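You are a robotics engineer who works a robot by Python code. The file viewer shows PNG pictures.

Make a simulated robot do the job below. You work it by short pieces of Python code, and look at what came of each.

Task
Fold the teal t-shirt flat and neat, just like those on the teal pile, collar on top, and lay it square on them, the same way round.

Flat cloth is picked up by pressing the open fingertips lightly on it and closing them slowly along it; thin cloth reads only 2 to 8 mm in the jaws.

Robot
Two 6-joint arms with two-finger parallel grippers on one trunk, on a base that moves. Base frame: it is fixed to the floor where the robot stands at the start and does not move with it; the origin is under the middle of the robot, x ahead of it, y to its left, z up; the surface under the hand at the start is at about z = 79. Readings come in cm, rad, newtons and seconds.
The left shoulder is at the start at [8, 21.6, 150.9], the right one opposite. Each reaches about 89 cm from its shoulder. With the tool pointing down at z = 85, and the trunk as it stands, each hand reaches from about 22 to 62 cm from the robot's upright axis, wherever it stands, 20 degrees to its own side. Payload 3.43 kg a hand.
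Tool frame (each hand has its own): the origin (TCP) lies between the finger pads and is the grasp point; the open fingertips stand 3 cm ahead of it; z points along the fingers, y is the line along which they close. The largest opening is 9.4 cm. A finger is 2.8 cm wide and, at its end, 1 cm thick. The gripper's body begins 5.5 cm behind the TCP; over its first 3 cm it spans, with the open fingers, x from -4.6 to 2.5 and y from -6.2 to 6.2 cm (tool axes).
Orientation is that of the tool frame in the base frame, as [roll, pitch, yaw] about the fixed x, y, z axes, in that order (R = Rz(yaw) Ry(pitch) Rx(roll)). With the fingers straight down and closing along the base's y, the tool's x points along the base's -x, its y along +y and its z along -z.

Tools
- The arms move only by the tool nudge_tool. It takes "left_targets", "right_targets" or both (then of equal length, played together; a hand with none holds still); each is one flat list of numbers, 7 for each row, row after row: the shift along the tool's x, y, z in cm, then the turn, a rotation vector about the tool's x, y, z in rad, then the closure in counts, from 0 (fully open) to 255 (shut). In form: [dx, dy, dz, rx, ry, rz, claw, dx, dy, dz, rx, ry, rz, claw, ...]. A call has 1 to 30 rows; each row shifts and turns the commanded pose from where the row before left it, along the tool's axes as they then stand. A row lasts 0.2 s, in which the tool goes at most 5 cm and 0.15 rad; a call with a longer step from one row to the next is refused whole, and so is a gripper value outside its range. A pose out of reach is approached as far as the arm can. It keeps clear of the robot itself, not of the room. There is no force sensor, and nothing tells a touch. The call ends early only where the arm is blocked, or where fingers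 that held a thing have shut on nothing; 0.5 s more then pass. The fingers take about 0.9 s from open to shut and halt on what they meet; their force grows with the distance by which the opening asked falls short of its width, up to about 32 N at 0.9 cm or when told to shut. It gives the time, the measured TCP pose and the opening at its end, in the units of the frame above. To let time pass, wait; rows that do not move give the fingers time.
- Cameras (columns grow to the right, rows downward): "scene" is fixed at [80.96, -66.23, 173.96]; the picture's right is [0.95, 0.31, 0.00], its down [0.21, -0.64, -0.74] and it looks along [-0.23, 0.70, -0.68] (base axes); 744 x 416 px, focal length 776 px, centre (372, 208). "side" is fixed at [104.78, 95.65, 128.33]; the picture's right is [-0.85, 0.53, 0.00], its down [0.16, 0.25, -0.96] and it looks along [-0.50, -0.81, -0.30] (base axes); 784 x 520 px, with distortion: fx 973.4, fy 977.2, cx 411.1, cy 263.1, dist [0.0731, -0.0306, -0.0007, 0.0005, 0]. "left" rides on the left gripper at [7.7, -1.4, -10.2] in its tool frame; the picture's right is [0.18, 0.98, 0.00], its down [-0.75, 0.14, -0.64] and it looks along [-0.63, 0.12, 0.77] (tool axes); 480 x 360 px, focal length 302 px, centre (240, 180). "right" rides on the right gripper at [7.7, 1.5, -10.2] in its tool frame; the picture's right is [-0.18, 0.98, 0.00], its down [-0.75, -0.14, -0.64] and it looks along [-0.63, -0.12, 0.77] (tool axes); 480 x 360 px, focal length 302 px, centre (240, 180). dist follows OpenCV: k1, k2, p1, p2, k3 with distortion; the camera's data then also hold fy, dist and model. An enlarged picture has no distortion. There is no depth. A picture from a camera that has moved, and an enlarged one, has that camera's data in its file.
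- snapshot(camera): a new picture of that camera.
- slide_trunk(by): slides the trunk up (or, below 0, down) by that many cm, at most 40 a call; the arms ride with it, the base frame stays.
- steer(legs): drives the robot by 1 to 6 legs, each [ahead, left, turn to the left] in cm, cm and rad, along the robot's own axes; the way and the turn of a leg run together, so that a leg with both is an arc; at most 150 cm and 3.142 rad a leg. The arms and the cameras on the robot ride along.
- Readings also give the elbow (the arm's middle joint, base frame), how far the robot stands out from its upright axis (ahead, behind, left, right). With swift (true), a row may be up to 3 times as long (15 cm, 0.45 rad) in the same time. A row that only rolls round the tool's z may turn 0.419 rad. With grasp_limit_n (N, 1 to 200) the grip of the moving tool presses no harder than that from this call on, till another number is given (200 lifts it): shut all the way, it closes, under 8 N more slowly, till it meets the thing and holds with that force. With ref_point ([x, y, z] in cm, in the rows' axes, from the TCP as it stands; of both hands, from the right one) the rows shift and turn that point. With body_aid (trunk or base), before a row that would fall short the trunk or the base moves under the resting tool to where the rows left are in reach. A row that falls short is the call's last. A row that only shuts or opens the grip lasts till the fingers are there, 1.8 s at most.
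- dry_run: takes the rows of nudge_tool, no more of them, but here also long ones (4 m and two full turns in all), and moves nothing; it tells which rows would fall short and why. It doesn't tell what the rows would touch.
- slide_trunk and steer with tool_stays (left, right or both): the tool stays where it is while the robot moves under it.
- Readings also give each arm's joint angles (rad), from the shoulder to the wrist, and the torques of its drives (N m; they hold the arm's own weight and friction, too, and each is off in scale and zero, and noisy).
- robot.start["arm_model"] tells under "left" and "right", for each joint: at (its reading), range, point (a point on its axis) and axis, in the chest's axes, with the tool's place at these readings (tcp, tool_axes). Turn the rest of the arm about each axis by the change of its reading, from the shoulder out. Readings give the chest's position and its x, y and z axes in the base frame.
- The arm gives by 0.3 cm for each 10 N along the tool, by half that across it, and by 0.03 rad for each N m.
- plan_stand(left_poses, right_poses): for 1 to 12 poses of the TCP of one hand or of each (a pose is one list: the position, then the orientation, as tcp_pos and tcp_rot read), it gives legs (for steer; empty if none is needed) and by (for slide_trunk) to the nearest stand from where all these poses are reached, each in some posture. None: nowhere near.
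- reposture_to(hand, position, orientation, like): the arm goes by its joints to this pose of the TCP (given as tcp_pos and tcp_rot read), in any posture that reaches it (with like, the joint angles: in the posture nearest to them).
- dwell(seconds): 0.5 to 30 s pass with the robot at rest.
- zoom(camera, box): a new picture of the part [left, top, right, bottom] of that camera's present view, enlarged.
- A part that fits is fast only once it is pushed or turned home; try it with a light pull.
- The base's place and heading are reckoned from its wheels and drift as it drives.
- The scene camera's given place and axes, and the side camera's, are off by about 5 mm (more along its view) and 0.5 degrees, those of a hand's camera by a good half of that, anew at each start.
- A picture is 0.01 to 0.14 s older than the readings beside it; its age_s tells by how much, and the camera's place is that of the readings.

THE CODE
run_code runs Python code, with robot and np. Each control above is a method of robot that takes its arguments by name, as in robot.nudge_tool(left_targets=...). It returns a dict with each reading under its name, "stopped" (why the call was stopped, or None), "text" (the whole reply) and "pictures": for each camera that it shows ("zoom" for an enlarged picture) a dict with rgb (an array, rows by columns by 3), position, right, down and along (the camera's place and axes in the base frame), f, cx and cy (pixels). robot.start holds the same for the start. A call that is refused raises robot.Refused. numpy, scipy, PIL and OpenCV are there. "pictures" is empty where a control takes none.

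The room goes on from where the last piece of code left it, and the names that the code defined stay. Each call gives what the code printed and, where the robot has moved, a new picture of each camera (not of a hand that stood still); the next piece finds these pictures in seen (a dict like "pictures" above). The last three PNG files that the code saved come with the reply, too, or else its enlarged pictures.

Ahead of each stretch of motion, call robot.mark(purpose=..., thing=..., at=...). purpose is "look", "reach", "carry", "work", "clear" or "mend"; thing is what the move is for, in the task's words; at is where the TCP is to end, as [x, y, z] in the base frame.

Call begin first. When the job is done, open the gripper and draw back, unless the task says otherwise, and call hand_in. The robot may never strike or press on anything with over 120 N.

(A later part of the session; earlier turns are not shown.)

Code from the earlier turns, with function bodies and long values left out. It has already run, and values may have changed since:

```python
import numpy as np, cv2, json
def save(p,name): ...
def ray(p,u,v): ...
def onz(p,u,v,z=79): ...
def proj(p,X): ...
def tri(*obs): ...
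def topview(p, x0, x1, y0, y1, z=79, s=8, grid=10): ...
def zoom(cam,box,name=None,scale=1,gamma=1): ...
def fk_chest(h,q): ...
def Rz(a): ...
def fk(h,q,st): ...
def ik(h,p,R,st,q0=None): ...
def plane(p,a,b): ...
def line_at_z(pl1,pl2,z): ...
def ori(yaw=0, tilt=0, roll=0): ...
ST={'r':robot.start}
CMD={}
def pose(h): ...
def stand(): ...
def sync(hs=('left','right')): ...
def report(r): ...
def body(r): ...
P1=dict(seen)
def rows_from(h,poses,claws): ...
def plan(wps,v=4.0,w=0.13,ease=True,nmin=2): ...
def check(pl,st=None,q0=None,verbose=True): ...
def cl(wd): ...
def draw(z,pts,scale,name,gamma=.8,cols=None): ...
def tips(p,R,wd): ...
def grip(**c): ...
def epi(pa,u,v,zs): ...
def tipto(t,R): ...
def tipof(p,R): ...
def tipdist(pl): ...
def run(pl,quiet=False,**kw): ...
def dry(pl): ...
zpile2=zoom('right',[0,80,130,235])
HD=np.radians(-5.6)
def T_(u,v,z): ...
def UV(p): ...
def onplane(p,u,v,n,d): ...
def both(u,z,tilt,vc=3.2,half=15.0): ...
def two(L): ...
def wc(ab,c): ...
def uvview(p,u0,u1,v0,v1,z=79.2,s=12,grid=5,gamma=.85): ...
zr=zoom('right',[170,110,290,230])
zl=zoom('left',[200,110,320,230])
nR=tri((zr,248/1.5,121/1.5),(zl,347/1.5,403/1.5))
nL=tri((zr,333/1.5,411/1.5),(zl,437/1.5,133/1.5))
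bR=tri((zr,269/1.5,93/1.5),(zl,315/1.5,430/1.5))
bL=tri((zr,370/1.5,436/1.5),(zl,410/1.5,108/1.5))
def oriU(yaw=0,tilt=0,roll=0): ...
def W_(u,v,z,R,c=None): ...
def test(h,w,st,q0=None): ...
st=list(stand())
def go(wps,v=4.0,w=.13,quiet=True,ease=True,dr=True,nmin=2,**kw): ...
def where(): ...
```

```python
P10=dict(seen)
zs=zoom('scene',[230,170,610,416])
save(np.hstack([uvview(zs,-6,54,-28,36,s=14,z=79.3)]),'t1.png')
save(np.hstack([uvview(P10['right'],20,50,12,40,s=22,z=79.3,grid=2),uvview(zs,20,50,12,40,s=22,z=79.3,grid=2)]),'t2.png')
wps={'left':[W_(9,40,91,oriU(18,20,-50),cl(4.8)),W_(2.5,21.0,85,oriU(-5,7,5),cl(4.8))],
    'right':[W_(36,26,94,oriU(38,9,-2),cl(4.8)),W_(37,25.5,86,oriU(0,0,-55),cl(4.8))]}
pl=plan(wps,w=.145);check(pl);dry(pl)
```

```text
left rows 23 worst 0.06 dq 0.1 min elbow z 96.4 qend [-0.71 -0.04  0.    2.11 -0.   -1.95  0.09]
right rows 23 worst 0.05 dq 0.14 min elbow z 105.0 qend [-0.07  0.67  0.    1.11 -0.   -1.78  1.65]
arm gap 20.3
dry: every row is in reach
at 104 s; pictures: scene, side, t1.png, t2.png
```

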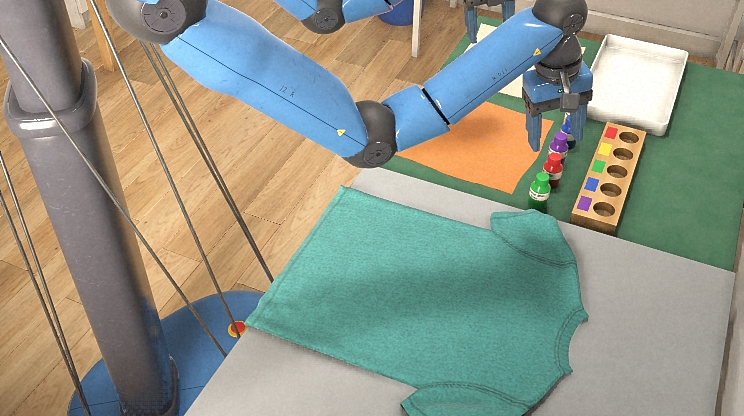

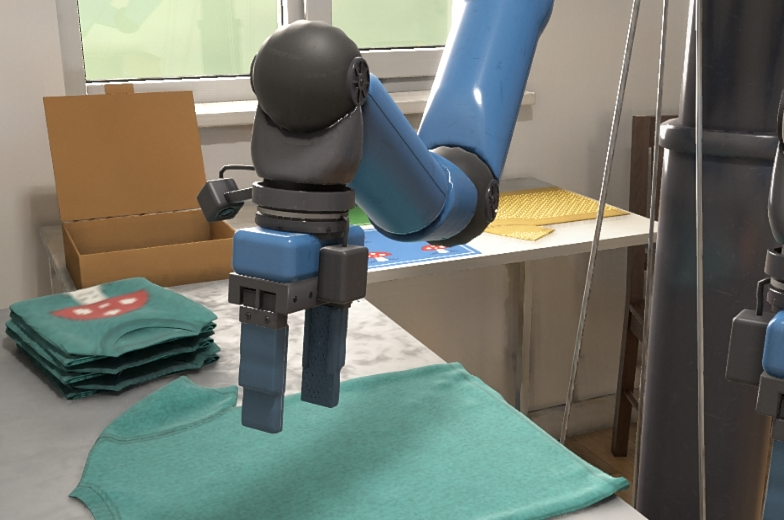

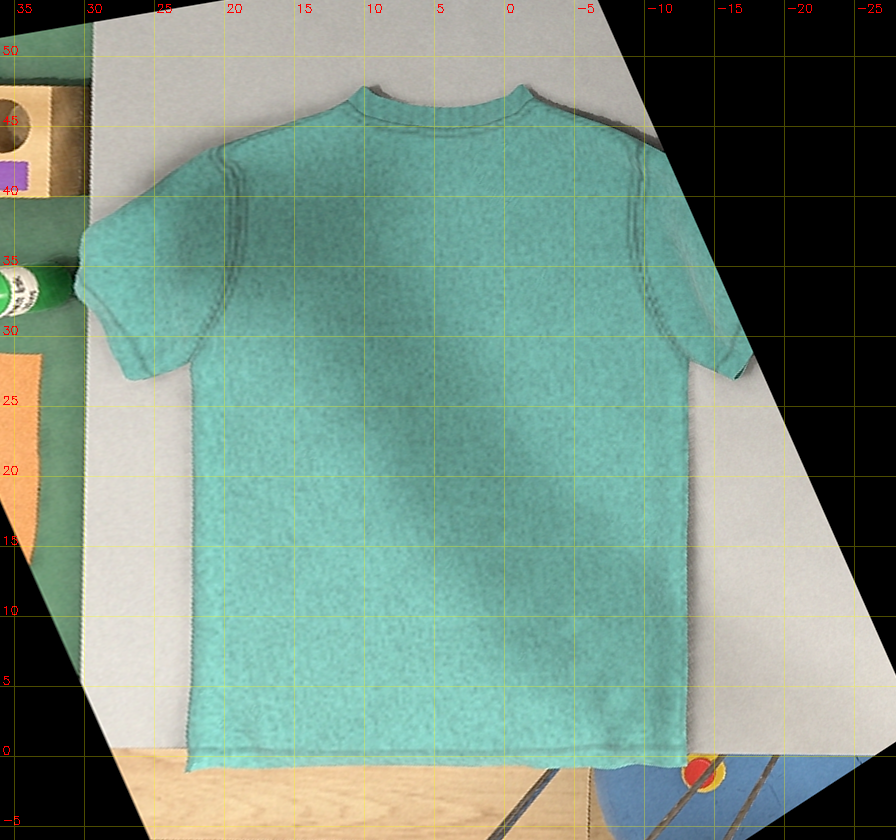

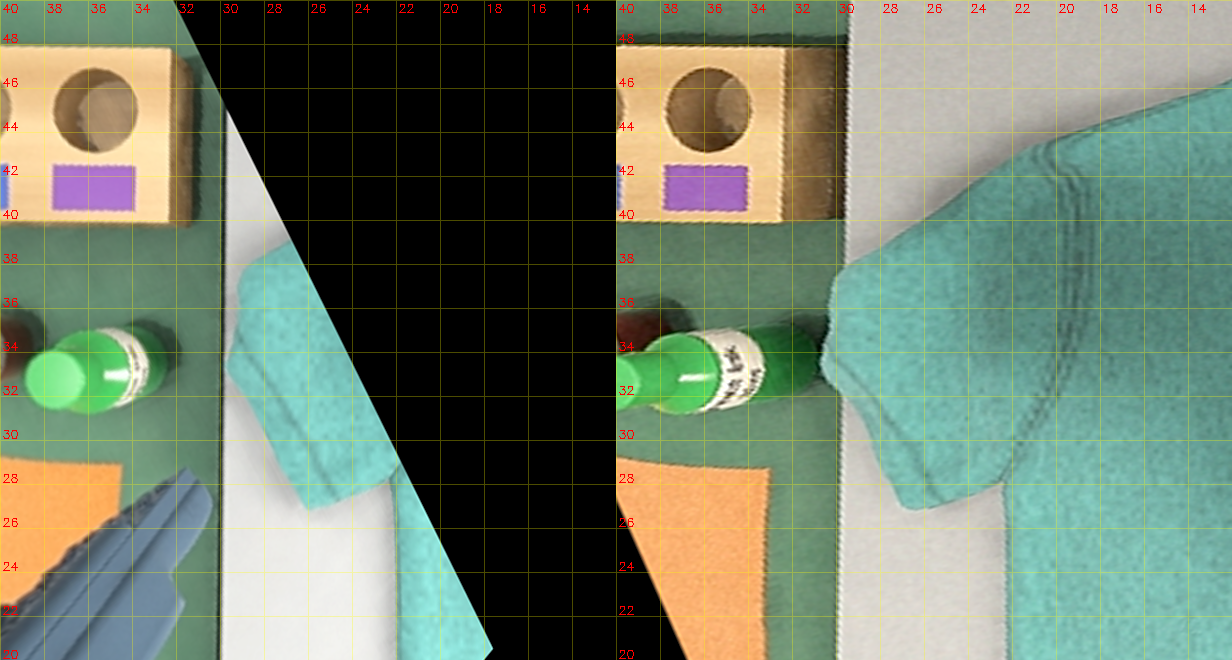

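```python
wps={'left':[W_(9,40,91,oriU(18,20,-50),cl(5.0)),W_(2.8,21.2,85,oriU(-5,7,5),cl(5.0))],
    'right':[W_(36.5,26,94,oriU(38,9,-2),cl(5.0)),W_(39.0,25.0,85.5,oriU(0,0,-57),cl(5.0))]}
go(wps,w=.145,quiet=False);where()
zr=zoom('right',[110,0,370,195]);zl=zoom('left',[110,0,370,195])
RA=oriU(0,0,-57);RB=oriU(0,0,0)
draw(zr,tips(*W_(39.0,25.0,79.3,RA)[:2],5.0),2,'z1.png');draw(zl,tips(*W_(2.8,21.2,79.3,RB)[:2],5.0),2,'z2.png')
save(np.hstack([uvview(seen['left'],-4,14,8,30,s=26,z=79.3,grid=2),uvview(seen['right'],28,46,14,36,s=26,z=79.5,grid=2)]),'t1.png')
```

```text
left rows 24 worst 0.08 dq 0.09 min elbow z 96.4 qend [-0.71 -0.03  0.    2.1   0.   -1.95  0.08]
right rows 24 worst 0.05 dq 0.14 min elbow z 105.2 qend [-0.04  0.71  0.    1.02 -0.   -1.73  1.66]
arm gap 21.1
t 109.9 stopped None base [14.82, 17.29, 0.529] chest z 132.74
  left [44.81, 33.81, 87.87] [-3.138, 0.126, 3.04] w 5.0 err [ 0.11  0.02 -0.11] q [-0.707, -0.033, 0.0, 2.1, -0.007, -1.941, 0.077] tau [0.51, 8.54, 0.07, 6.92, 0.0, 0.09, -0.06]
  right [81.53, 33.91, 88.45] [3.14, 0.0, 2.051] w 5.11 err [ 0.08 -0.06 -0.05] q [-0.04, 0.709, 0.0, 1.019, 0.0, -1.726, 1.656] tau [0.15, 20.11, 0.48, 6.6, 0.08, -0.03, -0.04]
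left tip [ 2.92 21.25 84.89] w 5.0 err [ 0.11  0.02 -0.11] tau [0.51, 8.54, 0.07, 6.92]
right tip [39.09 24.95 85.45] w 5.11 err [ 0.08 -0.06 -0.05] tau [0.15, 20.11, 0.48, 6.6]
at 110 s; pictures: scene, right, left, side, z1.png, z2.png, t1.png
```

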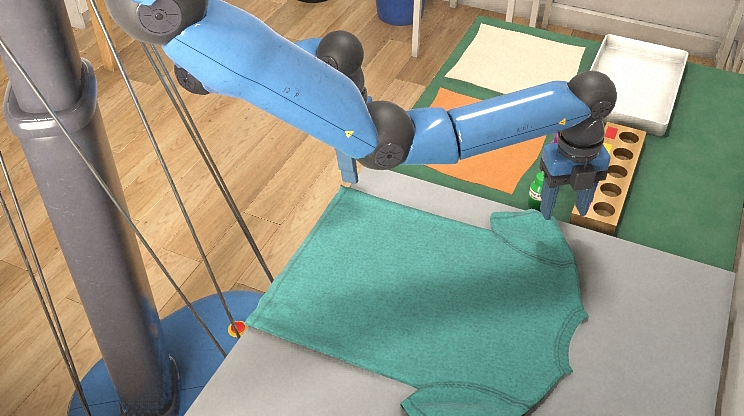

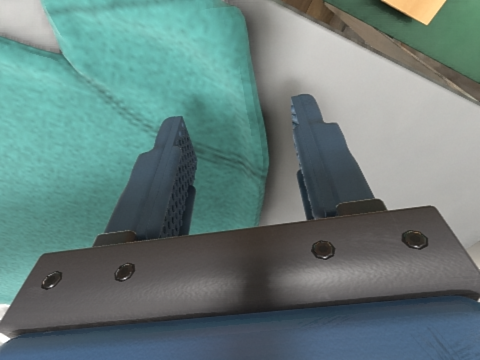

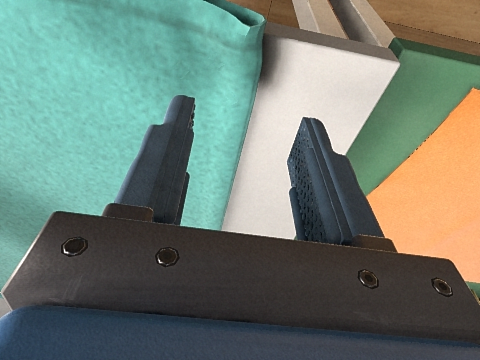

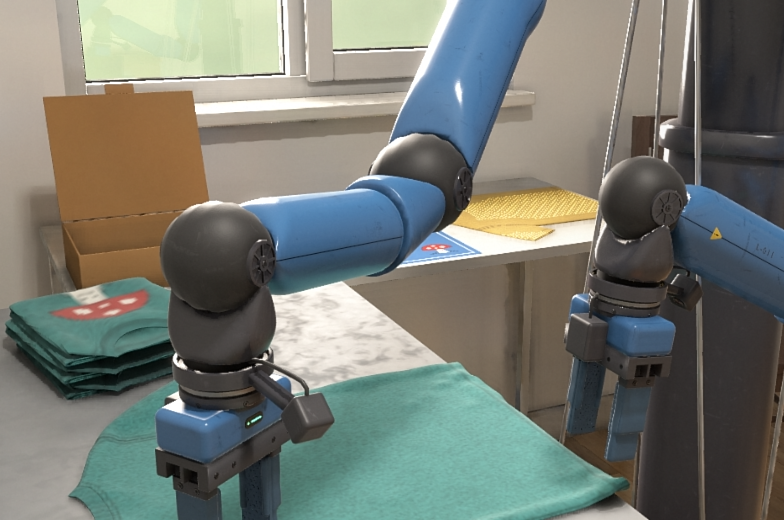

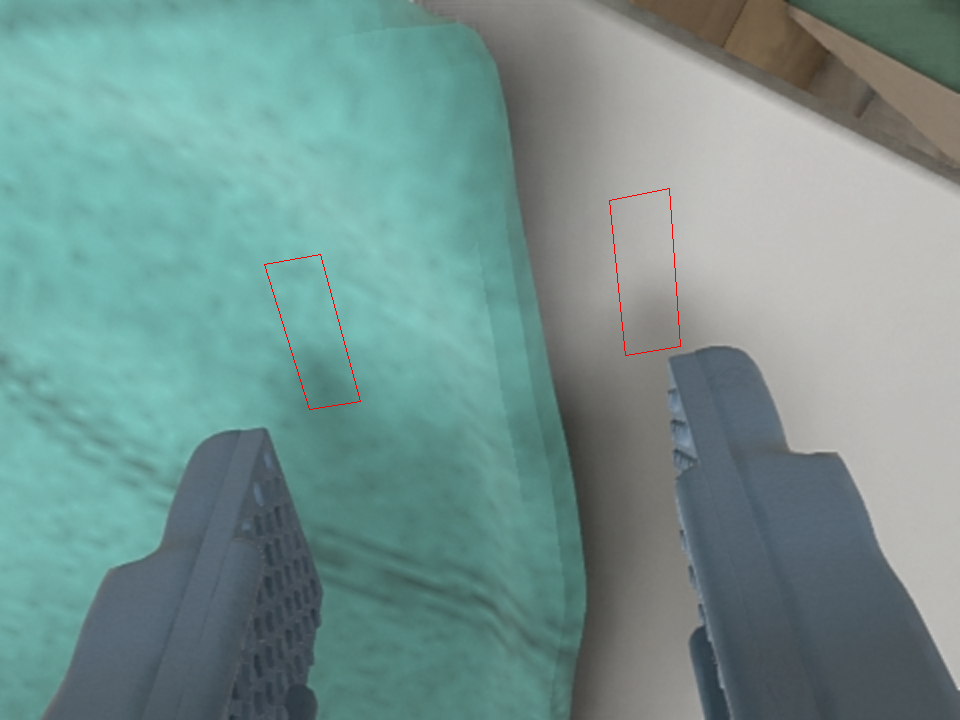

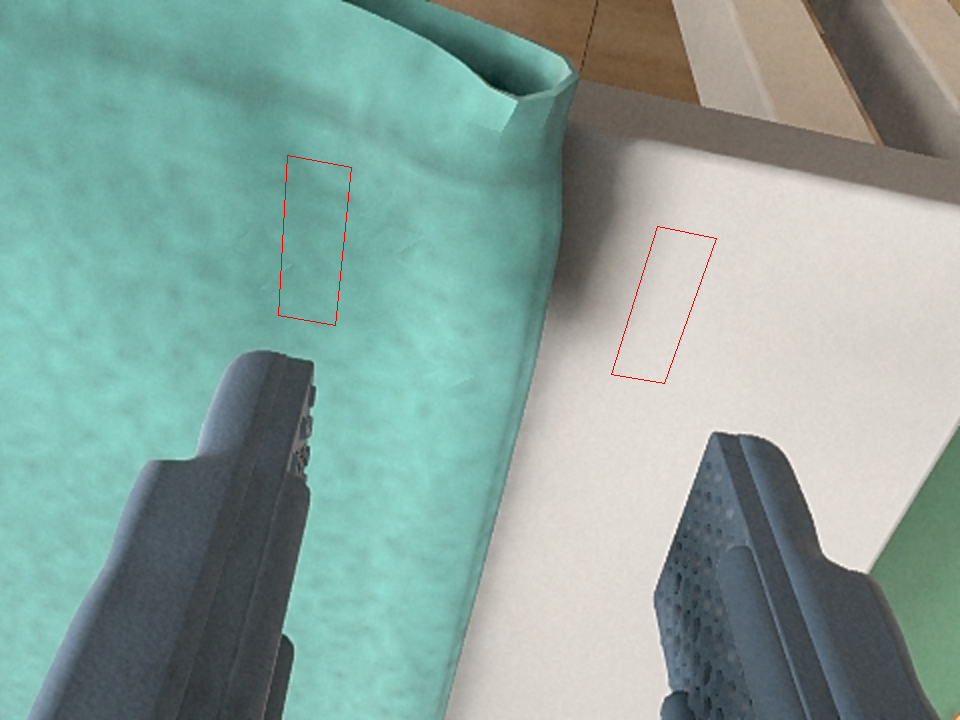

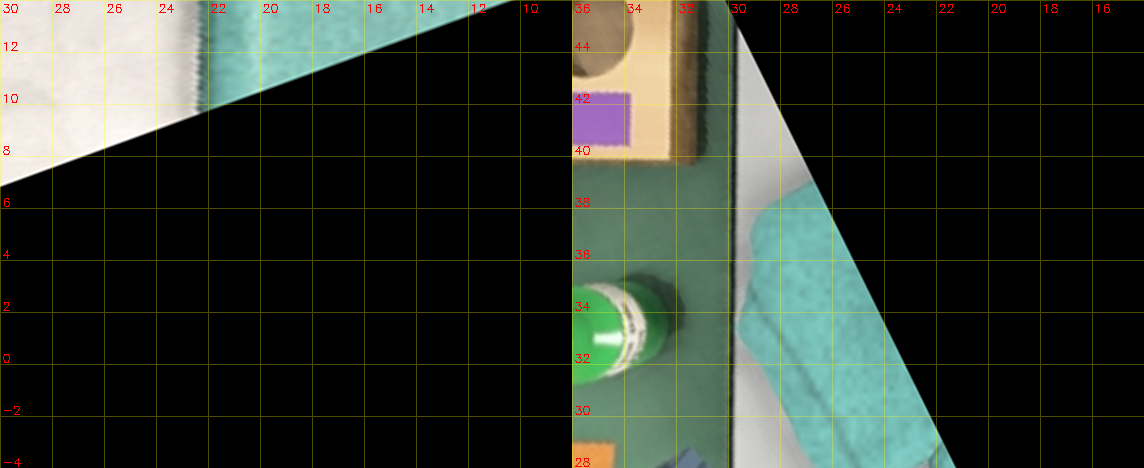

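```python
def snap(c): return robot.snapshot(camera=c)['pictures'][c]
PB=np.array([2.8,21.2]);PA_=np.array([39.0,25.0])
robot.mark(purpose='reach',thing='teal t-shirt, left sleeve and hem corner',at=list(T_(39,25,82)))
go({'left':[W_(*PB,79.7,RB)],'right':[W_(*PA_,79.7,RA)]},v=2);where()
go({'left':[W_(*PB,79.2,RB)],'right':[W_(*PA_,79.2,RA)]},v=1,dr=False,nmin=1);where()
zr=zoom('right',[130,30,350,195],'z1.png',2);zl=zoom('left',[130,30,350,195],'z2.png',2)
```

```text
left tip [ 2.93 21.26 79.59] w 5.0 err [ 0.14  0.04 -0.11] tau [0.07, 9.16, 0.15, 7.38]
right tip [39.11 24.98 79.65] w 5.11 err [ 0.11 -0.03 -0.05] tau [-0.15, 19.66, 0.31, 7.01]
left tip [ 2.9  21.23 79.24] w 5.0 err [0.1  0.02 0.04] tau [0.67, 8.35, 0.15, 5.93]
right tip [39.08 24.99 79.29] w 5.08 err [ 0.08 -0.02  0.09] tau [0.28, 18.98, 0.35, 6.19]
at 112 s; pictures: scene, right, left, side, z1.png, z2.png
```

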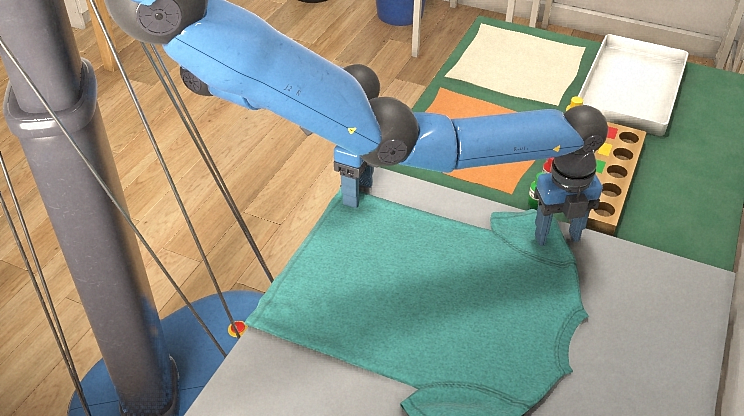

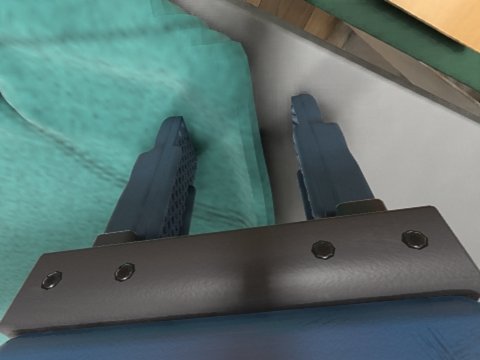

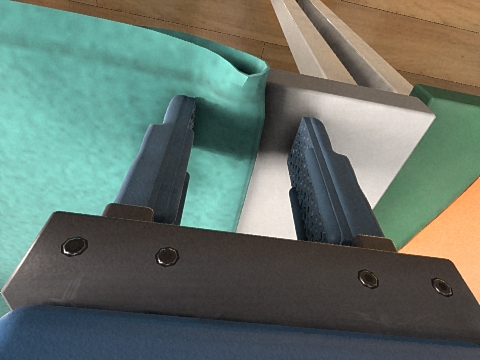

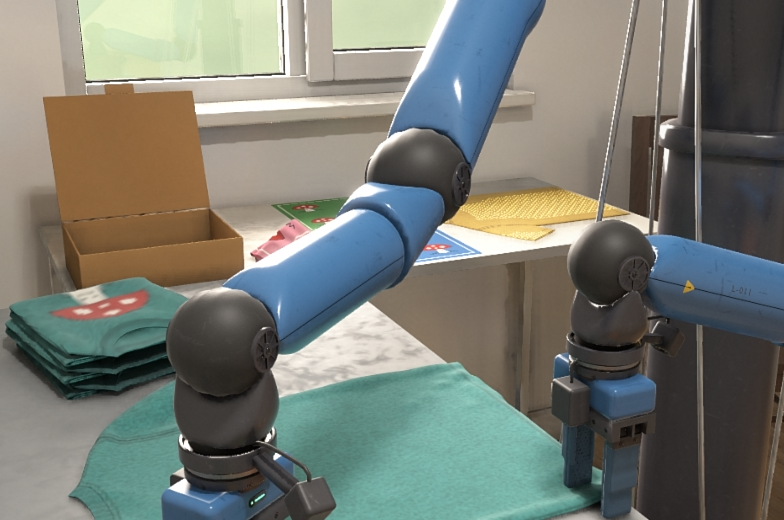

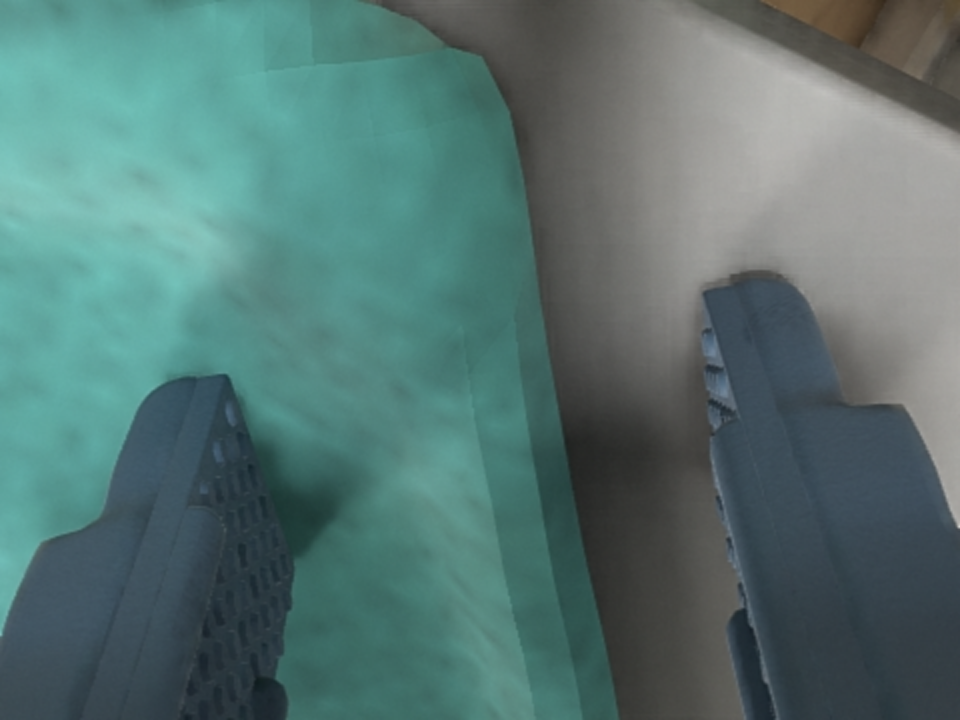

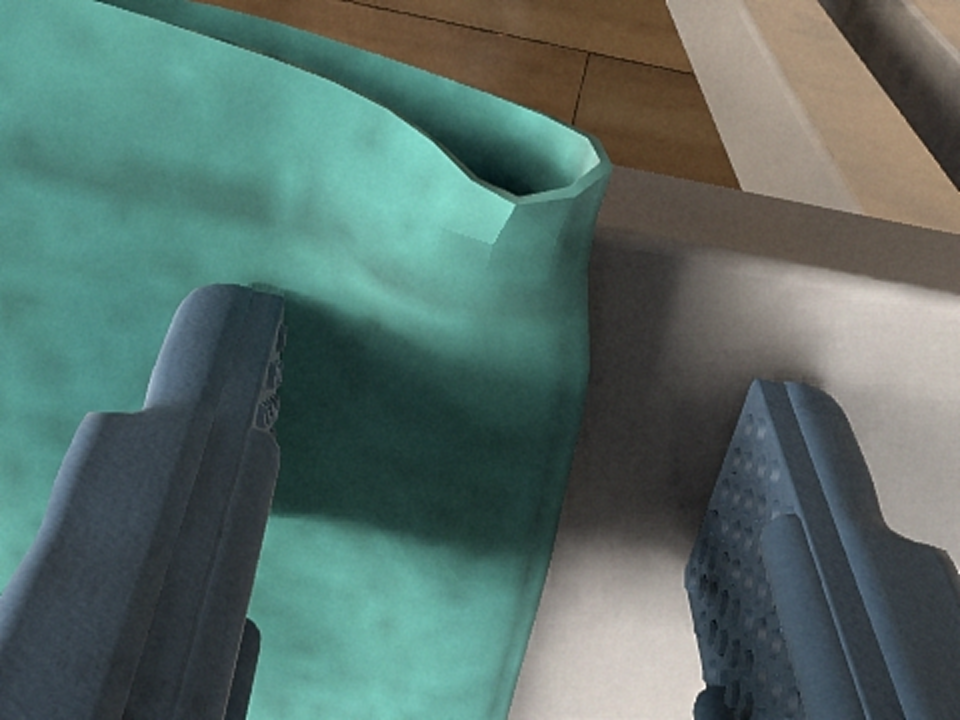

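```python
def pinch(spec,zc=79.08,n=8):
    """spec: {hand:(sign of the inner finger along tool y, opening)}"""
    pl={}
    for h,(sg,w0) in spec.items():
        p,R=CMD[h];P=[];C=[];dz=zc-tipof(p,R)[2]
        for i in range(n+1):
            wd=w0*(1-i/n);sh=min((w0-wd)/2,(w0-.7)/2)
            P.append((p+np.array([0,0,dz])+sg*sh*R[:,1],R));C.append(cl(wd))
        P.append(P[-1]);C.append(255)
        pl[h]=(P,np.array(C))
    return run(pl,quiet=True)
robot.mark(purpose='work',thing='teal t-shirt, pinch its left side',at=list(T_(37.2,23.8,82)))
r=pinch({'left':(-1,5.0),'right':(-1,5.0)});where()
zr=zoom('right',[130,30,350,195],'z1.png',2);zl=zoom('left',[130,30,350,195],'z2.png',2)
zs=zoom('scene',[470,170,610,290],'z3.png',1.5,.8)
```

```text
left tip [ 2.91 19.14 79.25] w 0.35 err [0.1  0.08 0.17] tau [0.02, 6.5, 0.12, 5.49]
right tip [37.29 23.84 79.24] w 0.35 err [0.08 0.   0.16] tau [-0.1, 17.14, 0.5, 5.76]
at 114 s; pictures: scene, right, left, side, z1.png, z2.png, z3.png
```

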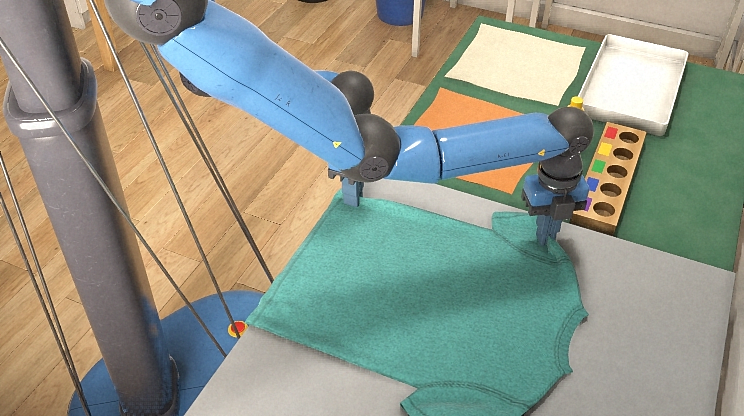

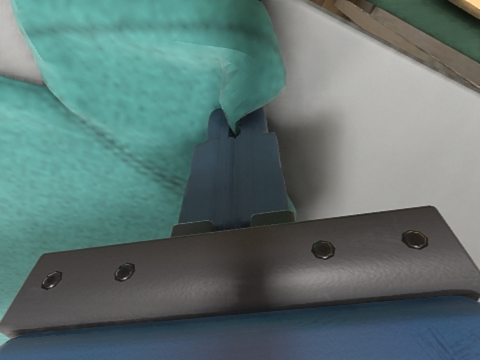

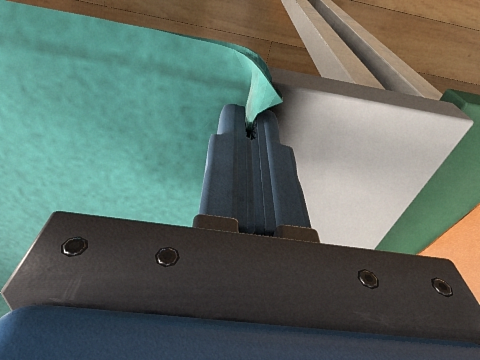

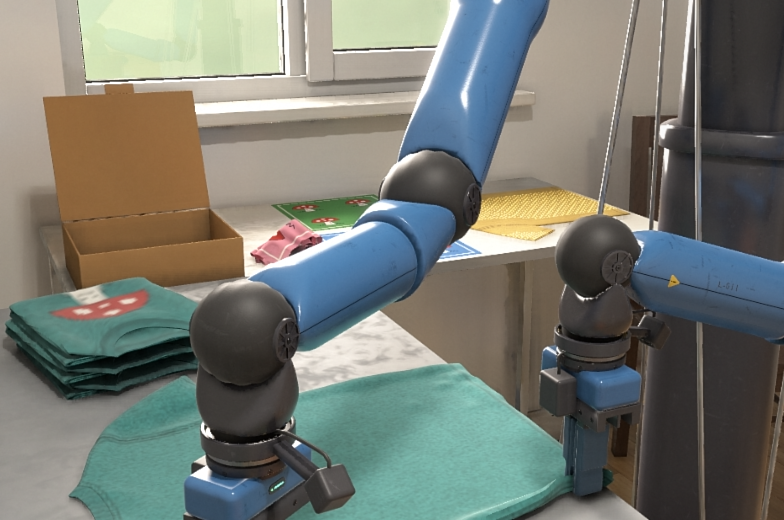

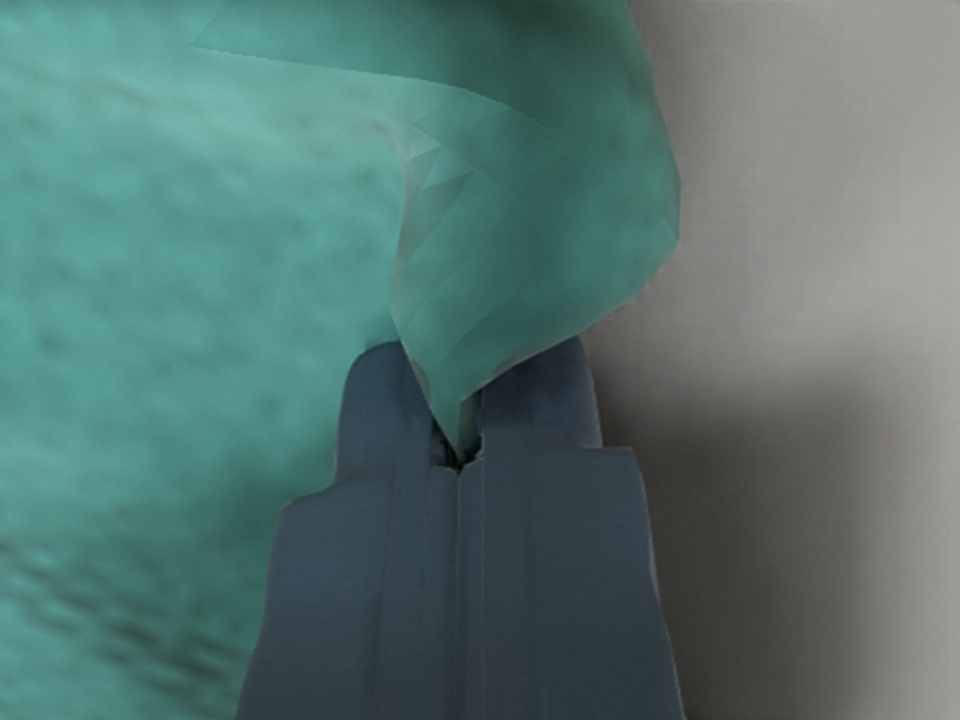

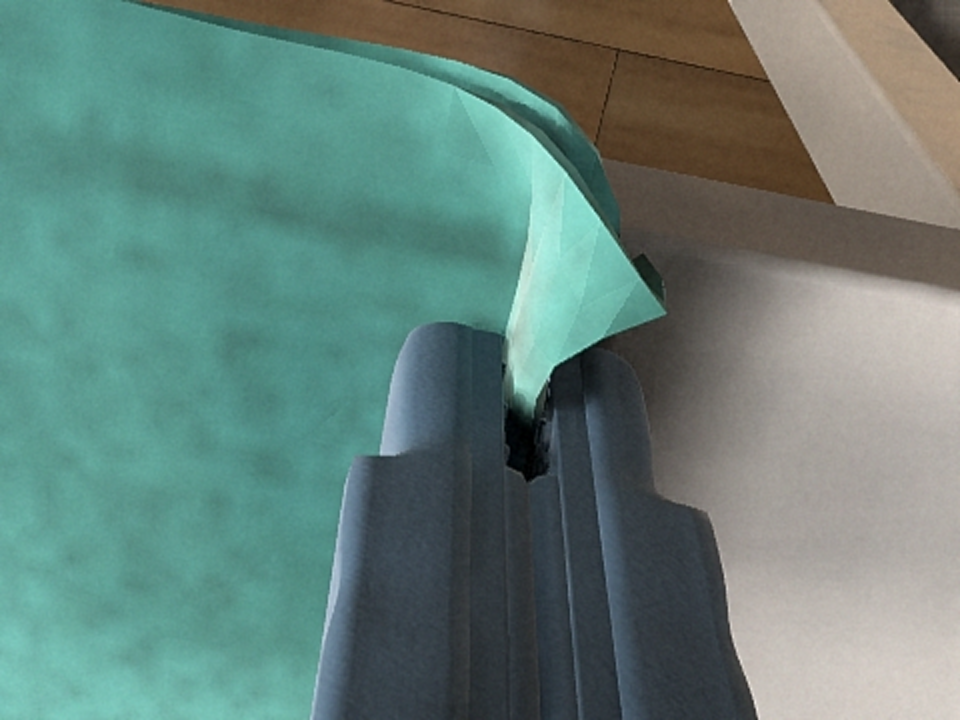

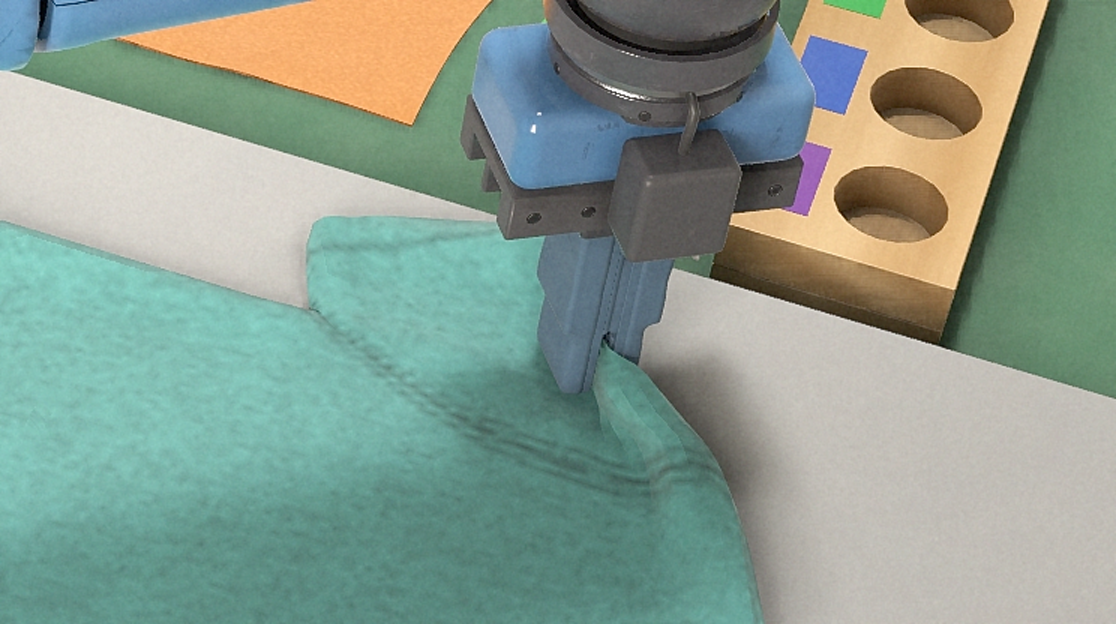

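```python
def arcpt(u,v0,v1,th,z0=79.2,z1=80.6,k=.82):
    t=np.radians(th);R_=abs(v0-v1)/2
    return u,(v0+v1)/2+(v0-v1)/2*np.cos(t),z0+k*R_*np.sin(t)+(z1-z0)*th/180
def foldL(ths):
    L=[];Rr=[]
    for th in ths:
        s=np.sin(np.radians(th));tb=6*s;ta=6*s
        L.append(W_(*arcpt(2.8,19.05,9.1,th),oriU(-15,tb,15)))
        Rr.append(W_(*arcpt(37.1,23.8,4.4,th),oriU(28,ta,-57+114*th/180-28)))
    return {'left':L,'right':Rr}
robot.mark(purpose='work',thing='teal t-shirt, fold the left side in',at=list(T_(37.1,4.4,83.6)))
go(foldL([15,35,60,85,110]),v=2,w=.12,quiet=False);where()
```

```text
left rows 12 worst 0.0 dq 0.03 min elbow z 96.5 qend [-0.95  0.02  0.    2.01 -0.01 -1.93  0.32]
right rows 12 worst 0.0 dq 0.14 min elbow z 100.4 qend [ 0.16  0.37  0.    1.65  0.   -1.92  0.24]
arm gap 17.8
t 117.1 stopped None base [14.82, 17.29, 0.529] chest z 132.74
  left [44.05, 25.05, 86.77] [-3.119, 0.096, 3.044] w 0.35 err [ 0.13  0.01 -0.1 ] q [-0.949, 0.019, 0.0, 2.005, -0.009, -1.925, 0.321] tau [0.73, 9.1, 0.05, 7.07, 0.08, -0.01, -0.07]
  right [78.05, 19.88, 90.53] [3.114, 0.096, -3.023] w 0.35 err [ 0.15 -0.02  0.01] q [0.168, 0.375, 0.0, 1.649, 0.005, -1.923, 0.241] tau [-0.13, 15.31, 0.71, 6.21, -0.05, 0.08, -0.04]
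left tip [ 2.93 12.4  83.78] w 0.35 err [ 0.13  0.01 -0.1 ] tau [0.73, 9.1, 0.05, 7.07]
right tip [37.25 10.78 87.54] w 0.35 err [ 0.15 -0.02  0.01] tau [-0.13, 15.31, 0.71, 6.21]
at 117 s; pictures: scene, right, left, side
```

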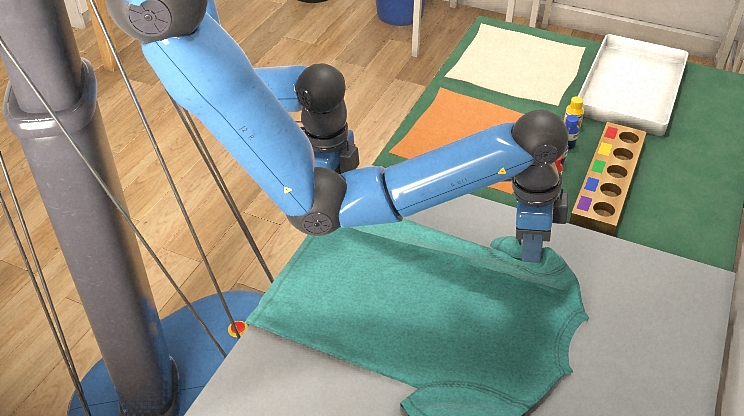

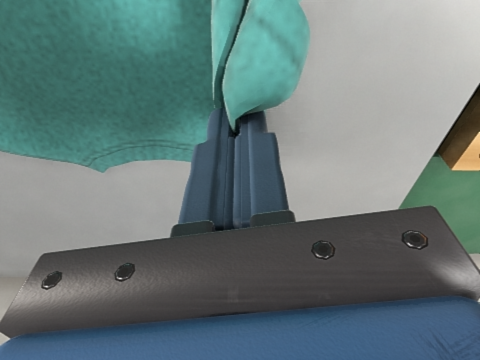

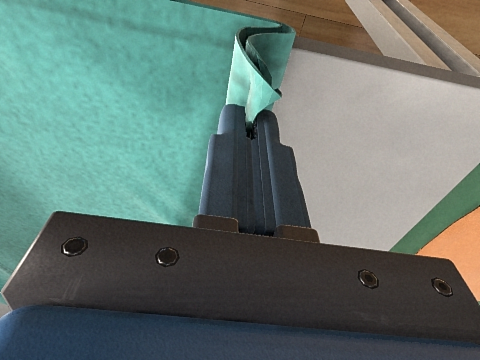

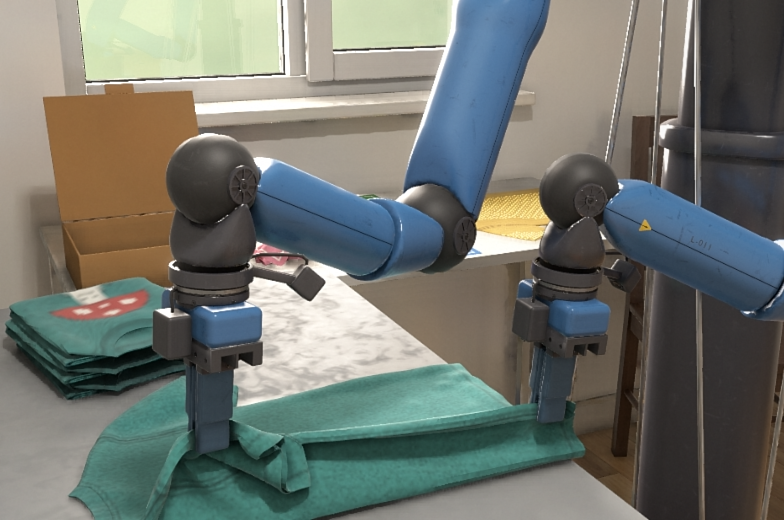

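```python
zd=zoom('side',[120,380,360,520],'z1.png',1.5,.75)
zd2=zoom('side',[400,370,620,500],'z2.png',1.4,.75)
zs=zoom('scene',[380,195,600,330],'z3.png',1.7,.8)
```

```text
at 119 s; pictures: z1.png, z2.png, z3.png
```

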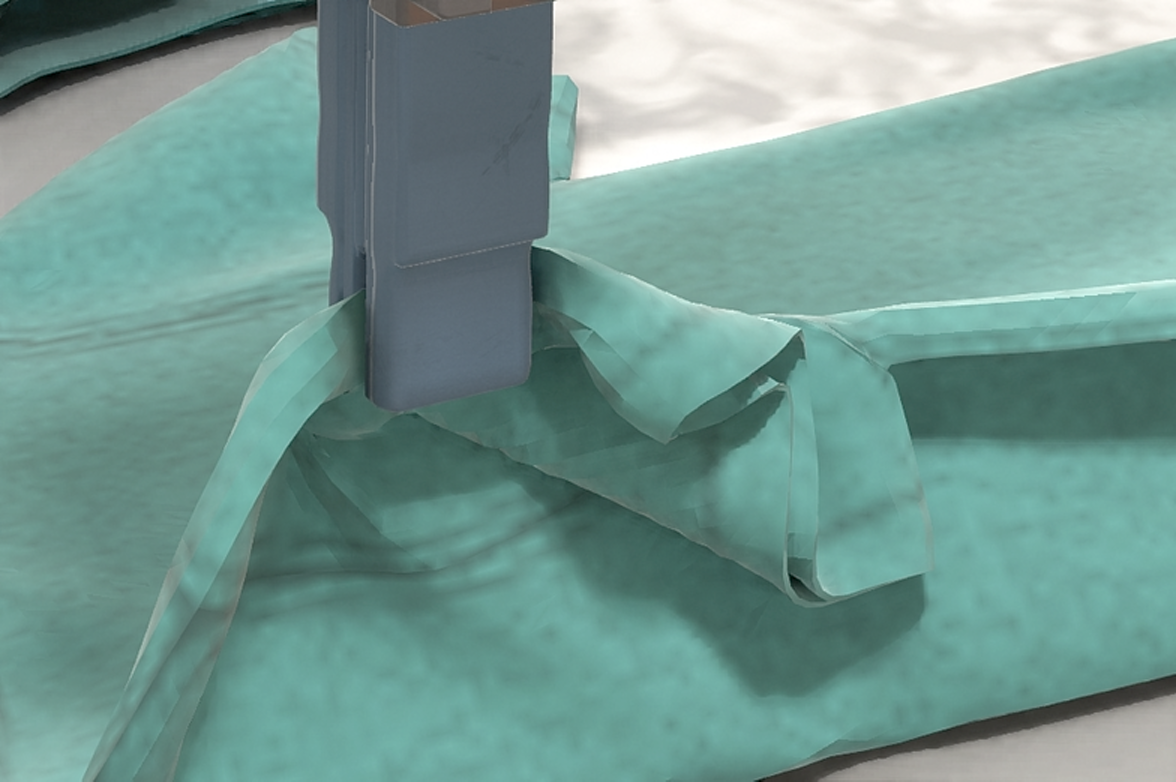

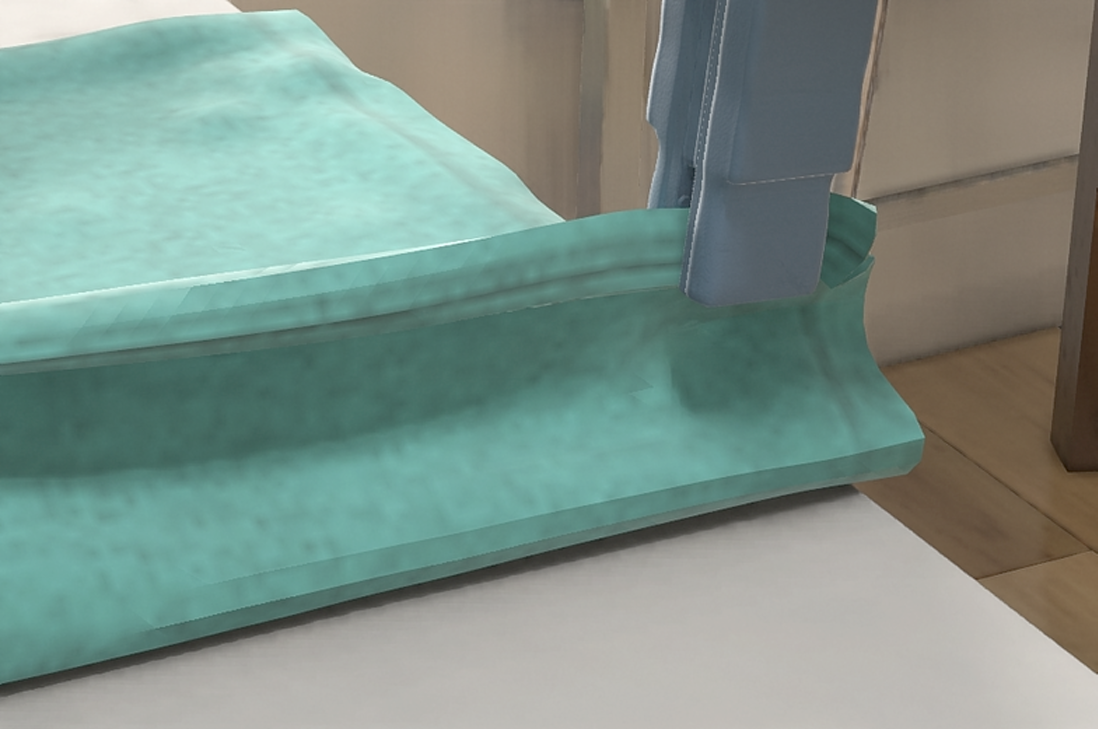

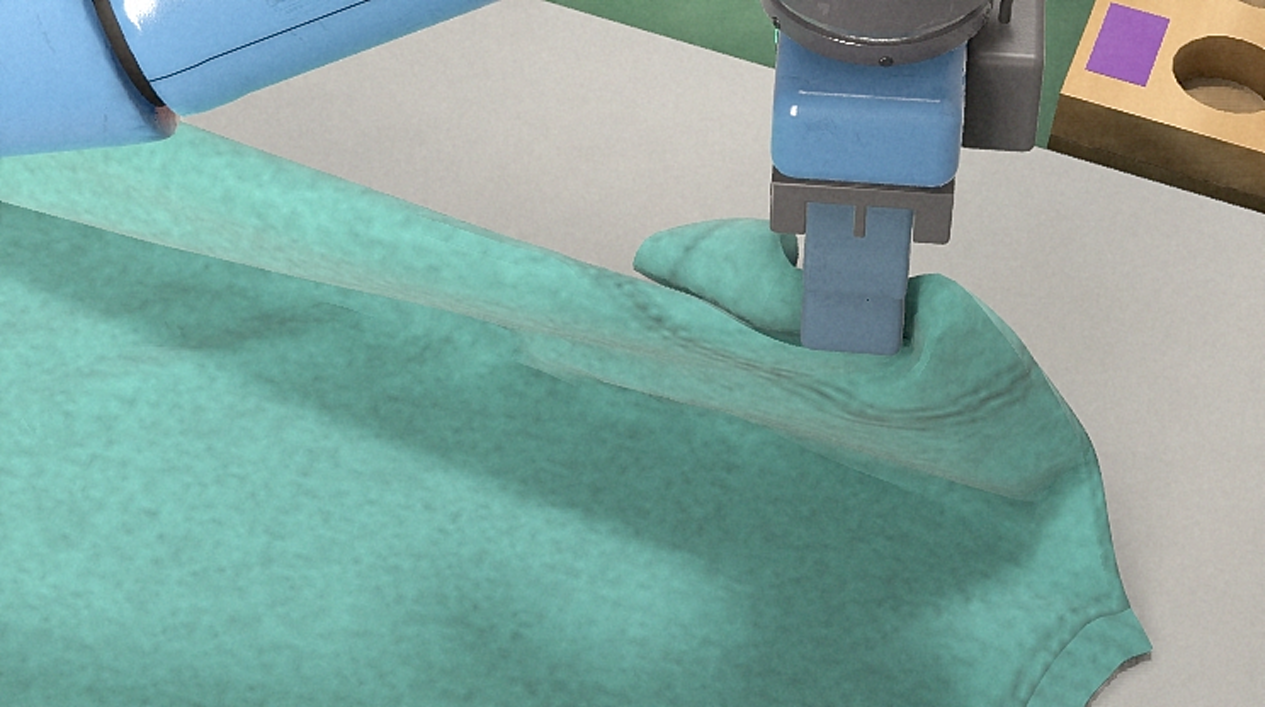

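```python
def foldL(ths):
    L=[];Rr=[]
    for th in ths:
        s=np.sin(np.radians(th));tb=6*s;ta=6*s
        L.append(W_(*arcpt(2.8,19.05,9.4,th),oriU(-15,tb,15)))
        Rr.append(W_(*arcpt(37.1,23.8,4.7,th),oriU(28,ta,-57+114*th/180-28)))
    return {'left':L,'right':Rr}
go(foldL([135,160,180]),v=2,w=.12,quiet=False);where()
zd=zoom('side',[90,370,360,520],'z1.png',1.5,.75)
zd2=zoom('side',[360,360,620,510],'z2.png',1.4,.75)
save(np.hstack([uvview(snap('side'),-6,54,-16,26,s=13,z=79.4),uvview(snap('scene'),-6,54,-16,26,s=13,z=79.6)]),'t1.png')
```

```text
left rows 8 worst 0.0 dq 0.03 min elbow z 96.6 qend [-1.02  0.08  0.    1.83  0.   -1.91  0.4 ]
right rows 8 worst 0.0 dq 0.14 min elbow z 99.5 qend [ 0.28  0.33  0.    1.5  -0.   -1.83 -0.65]
arm gap 16.0
left hand would fall short: row 4, 5, 6, 7 (row 4: the arm would meet the robot's body; short by 0.4 cm and 0.017 rad; no clear posture reaches the last pose from here; it does with the base -10.0 cm ahead and 0.0 to the left; it does with the tool turned by [-0.262, 0.017, 0.0] rad about the base axes; with body_aid the robot looks for a place from which the rows are in reach)
Traceback (most recent call last):
  File "code58", line 9, in <module>
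    go(foldL([135,160,180]),v=2,w=.12,quiet=False);where()
    ~~^^^^^^^^^^^^^^^^^^^^^^^^^^^^^^^^^^^^^^^^^^^^
  File "code51", line 8, in go
    if 'every row is in reach' not in t: print(t[:900]);raise RuntimeError('dry run failed, nothing moved')
                                                        ^^^^^^^^^^^^^^^^^^^^^^^^^^^^^^^^^^^^^^^^^^^^^^^^^^^
RuntimeError: dry run failed, nothing moved
at 119 s; pictures: scene, side
```

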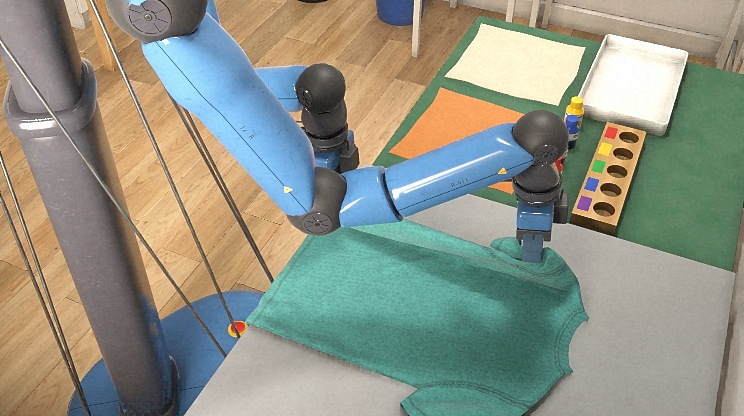

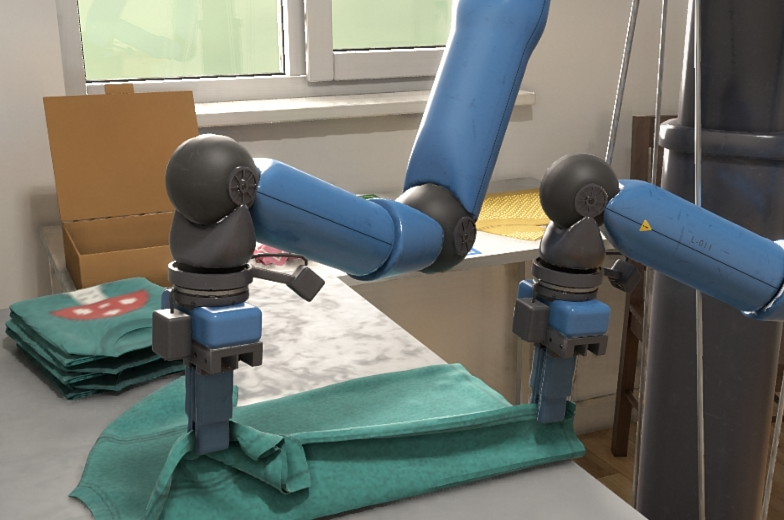

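```python
robot.mark(purpose='work',thing='teal t-shirt, fold the left side in',at=list(T_(37.1,4.7,83.6)))
r=body(robot.steer(legs=[[-4.1,-5.7,0]],tool_stays='both'));where()
go(foldL([135,160,180]),v=2,w=.12,quiet=False);where()
zd=zoom('side',[90,370,360,520],'z1.png',1.5,.75)
zd2=zoom('side',[360,360,620,510],'z2.png',1.4,.75)
save(np.hstack([uvview(snap('side'),-6,54,-16,26,s=13,z=79.4),uvview(snap('scene'),-6,54,-16,26,s=13,z=79.6)]),'t1.png')
```

```text
t 121.6 stopped None base [13.71, 10.46, 0.526] chest z 132.74
  left [44.09, 25.36, 86.75] [-3.117, 0.096, 3.044] w 0.35 err [0. 0. 0.] q [-0.747, -0.023, 0.0, 2.053, 0.012, -1.93, 0.127] tau [0.25, 8.62, 0.13, 7.03, 0.06, -0.04, 0.0]
  right [78.13, 20.19, 90.48] [3.114, 0.096, -3.018] w 0.35 err [0. 0. 0.] q [0.042, 0.468, 0.0, 1.499, -0.007, -1.868, 0.354] tau [0.03, 15.97, 0.62, 6.76, -0.03, 0.14, -0.1]
left tip [ 2.94 12.71 83.76] w 0.35 err [0. 0. 0.] tau [0.25, 8.62, 0.13, 7.03]
right tip [37.3  11.1  87.49] w 0.35 err [0. 0. 0.] tau [0.03, 15.97, 0.62, 6.76]
left rows 8 worst 0.0 dq 0.03 min elbow z 96.4 qend [-0.85  0.03  0.    1.9   0.   -1.92  0.22]
right rows 8 worst 0.0 dq 0.14 min elbow z 100.7 qend [ 0.15  0.4   0.    1.39 -0.   -1.79 -0.52]
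arm gap 19.8
t 123.8 stopped None base [13.71, 10.44, 0.526] chest z 132.74
  left [43.92, 21.95, 83.65] [3.138, 0.0, 3.039] w 0.35 err [ 0.02 -0.03  0.05] q [-0.848, 0.028, 0.0, 1.897, -0.003, -1.925, 0.218] tau [0.39, 8.5, 0.13, 7.38, -0.02, -0.3, -0.04]
  right [77.57, 13.83, 83.63] [-3.142, 0.003, -2.246] w 0.35 err [-0.01 -0.13  0.03] q [0.154, 0.398, 0.0, 1.395, 0.003, -1.789, -0.524] tau [0.0, 14.92, 0.49, 7.1, -0.06, 0.14, -0.09]
left tip [ 2.82  9.38 80.65] w 0.35 err [ 0.02 -0.03  0.05] tau [0.39, 8.5, 0.13, 7.38]
right tip [37.1   4.58 80.63] w 0.35 err [-0.01 -0.13  0.03] tau [0.0, 14.92, 0.49, 7.1]
at 124 s; pictures: scene, right, left, side, z1.png, z2.png, t1.png
```

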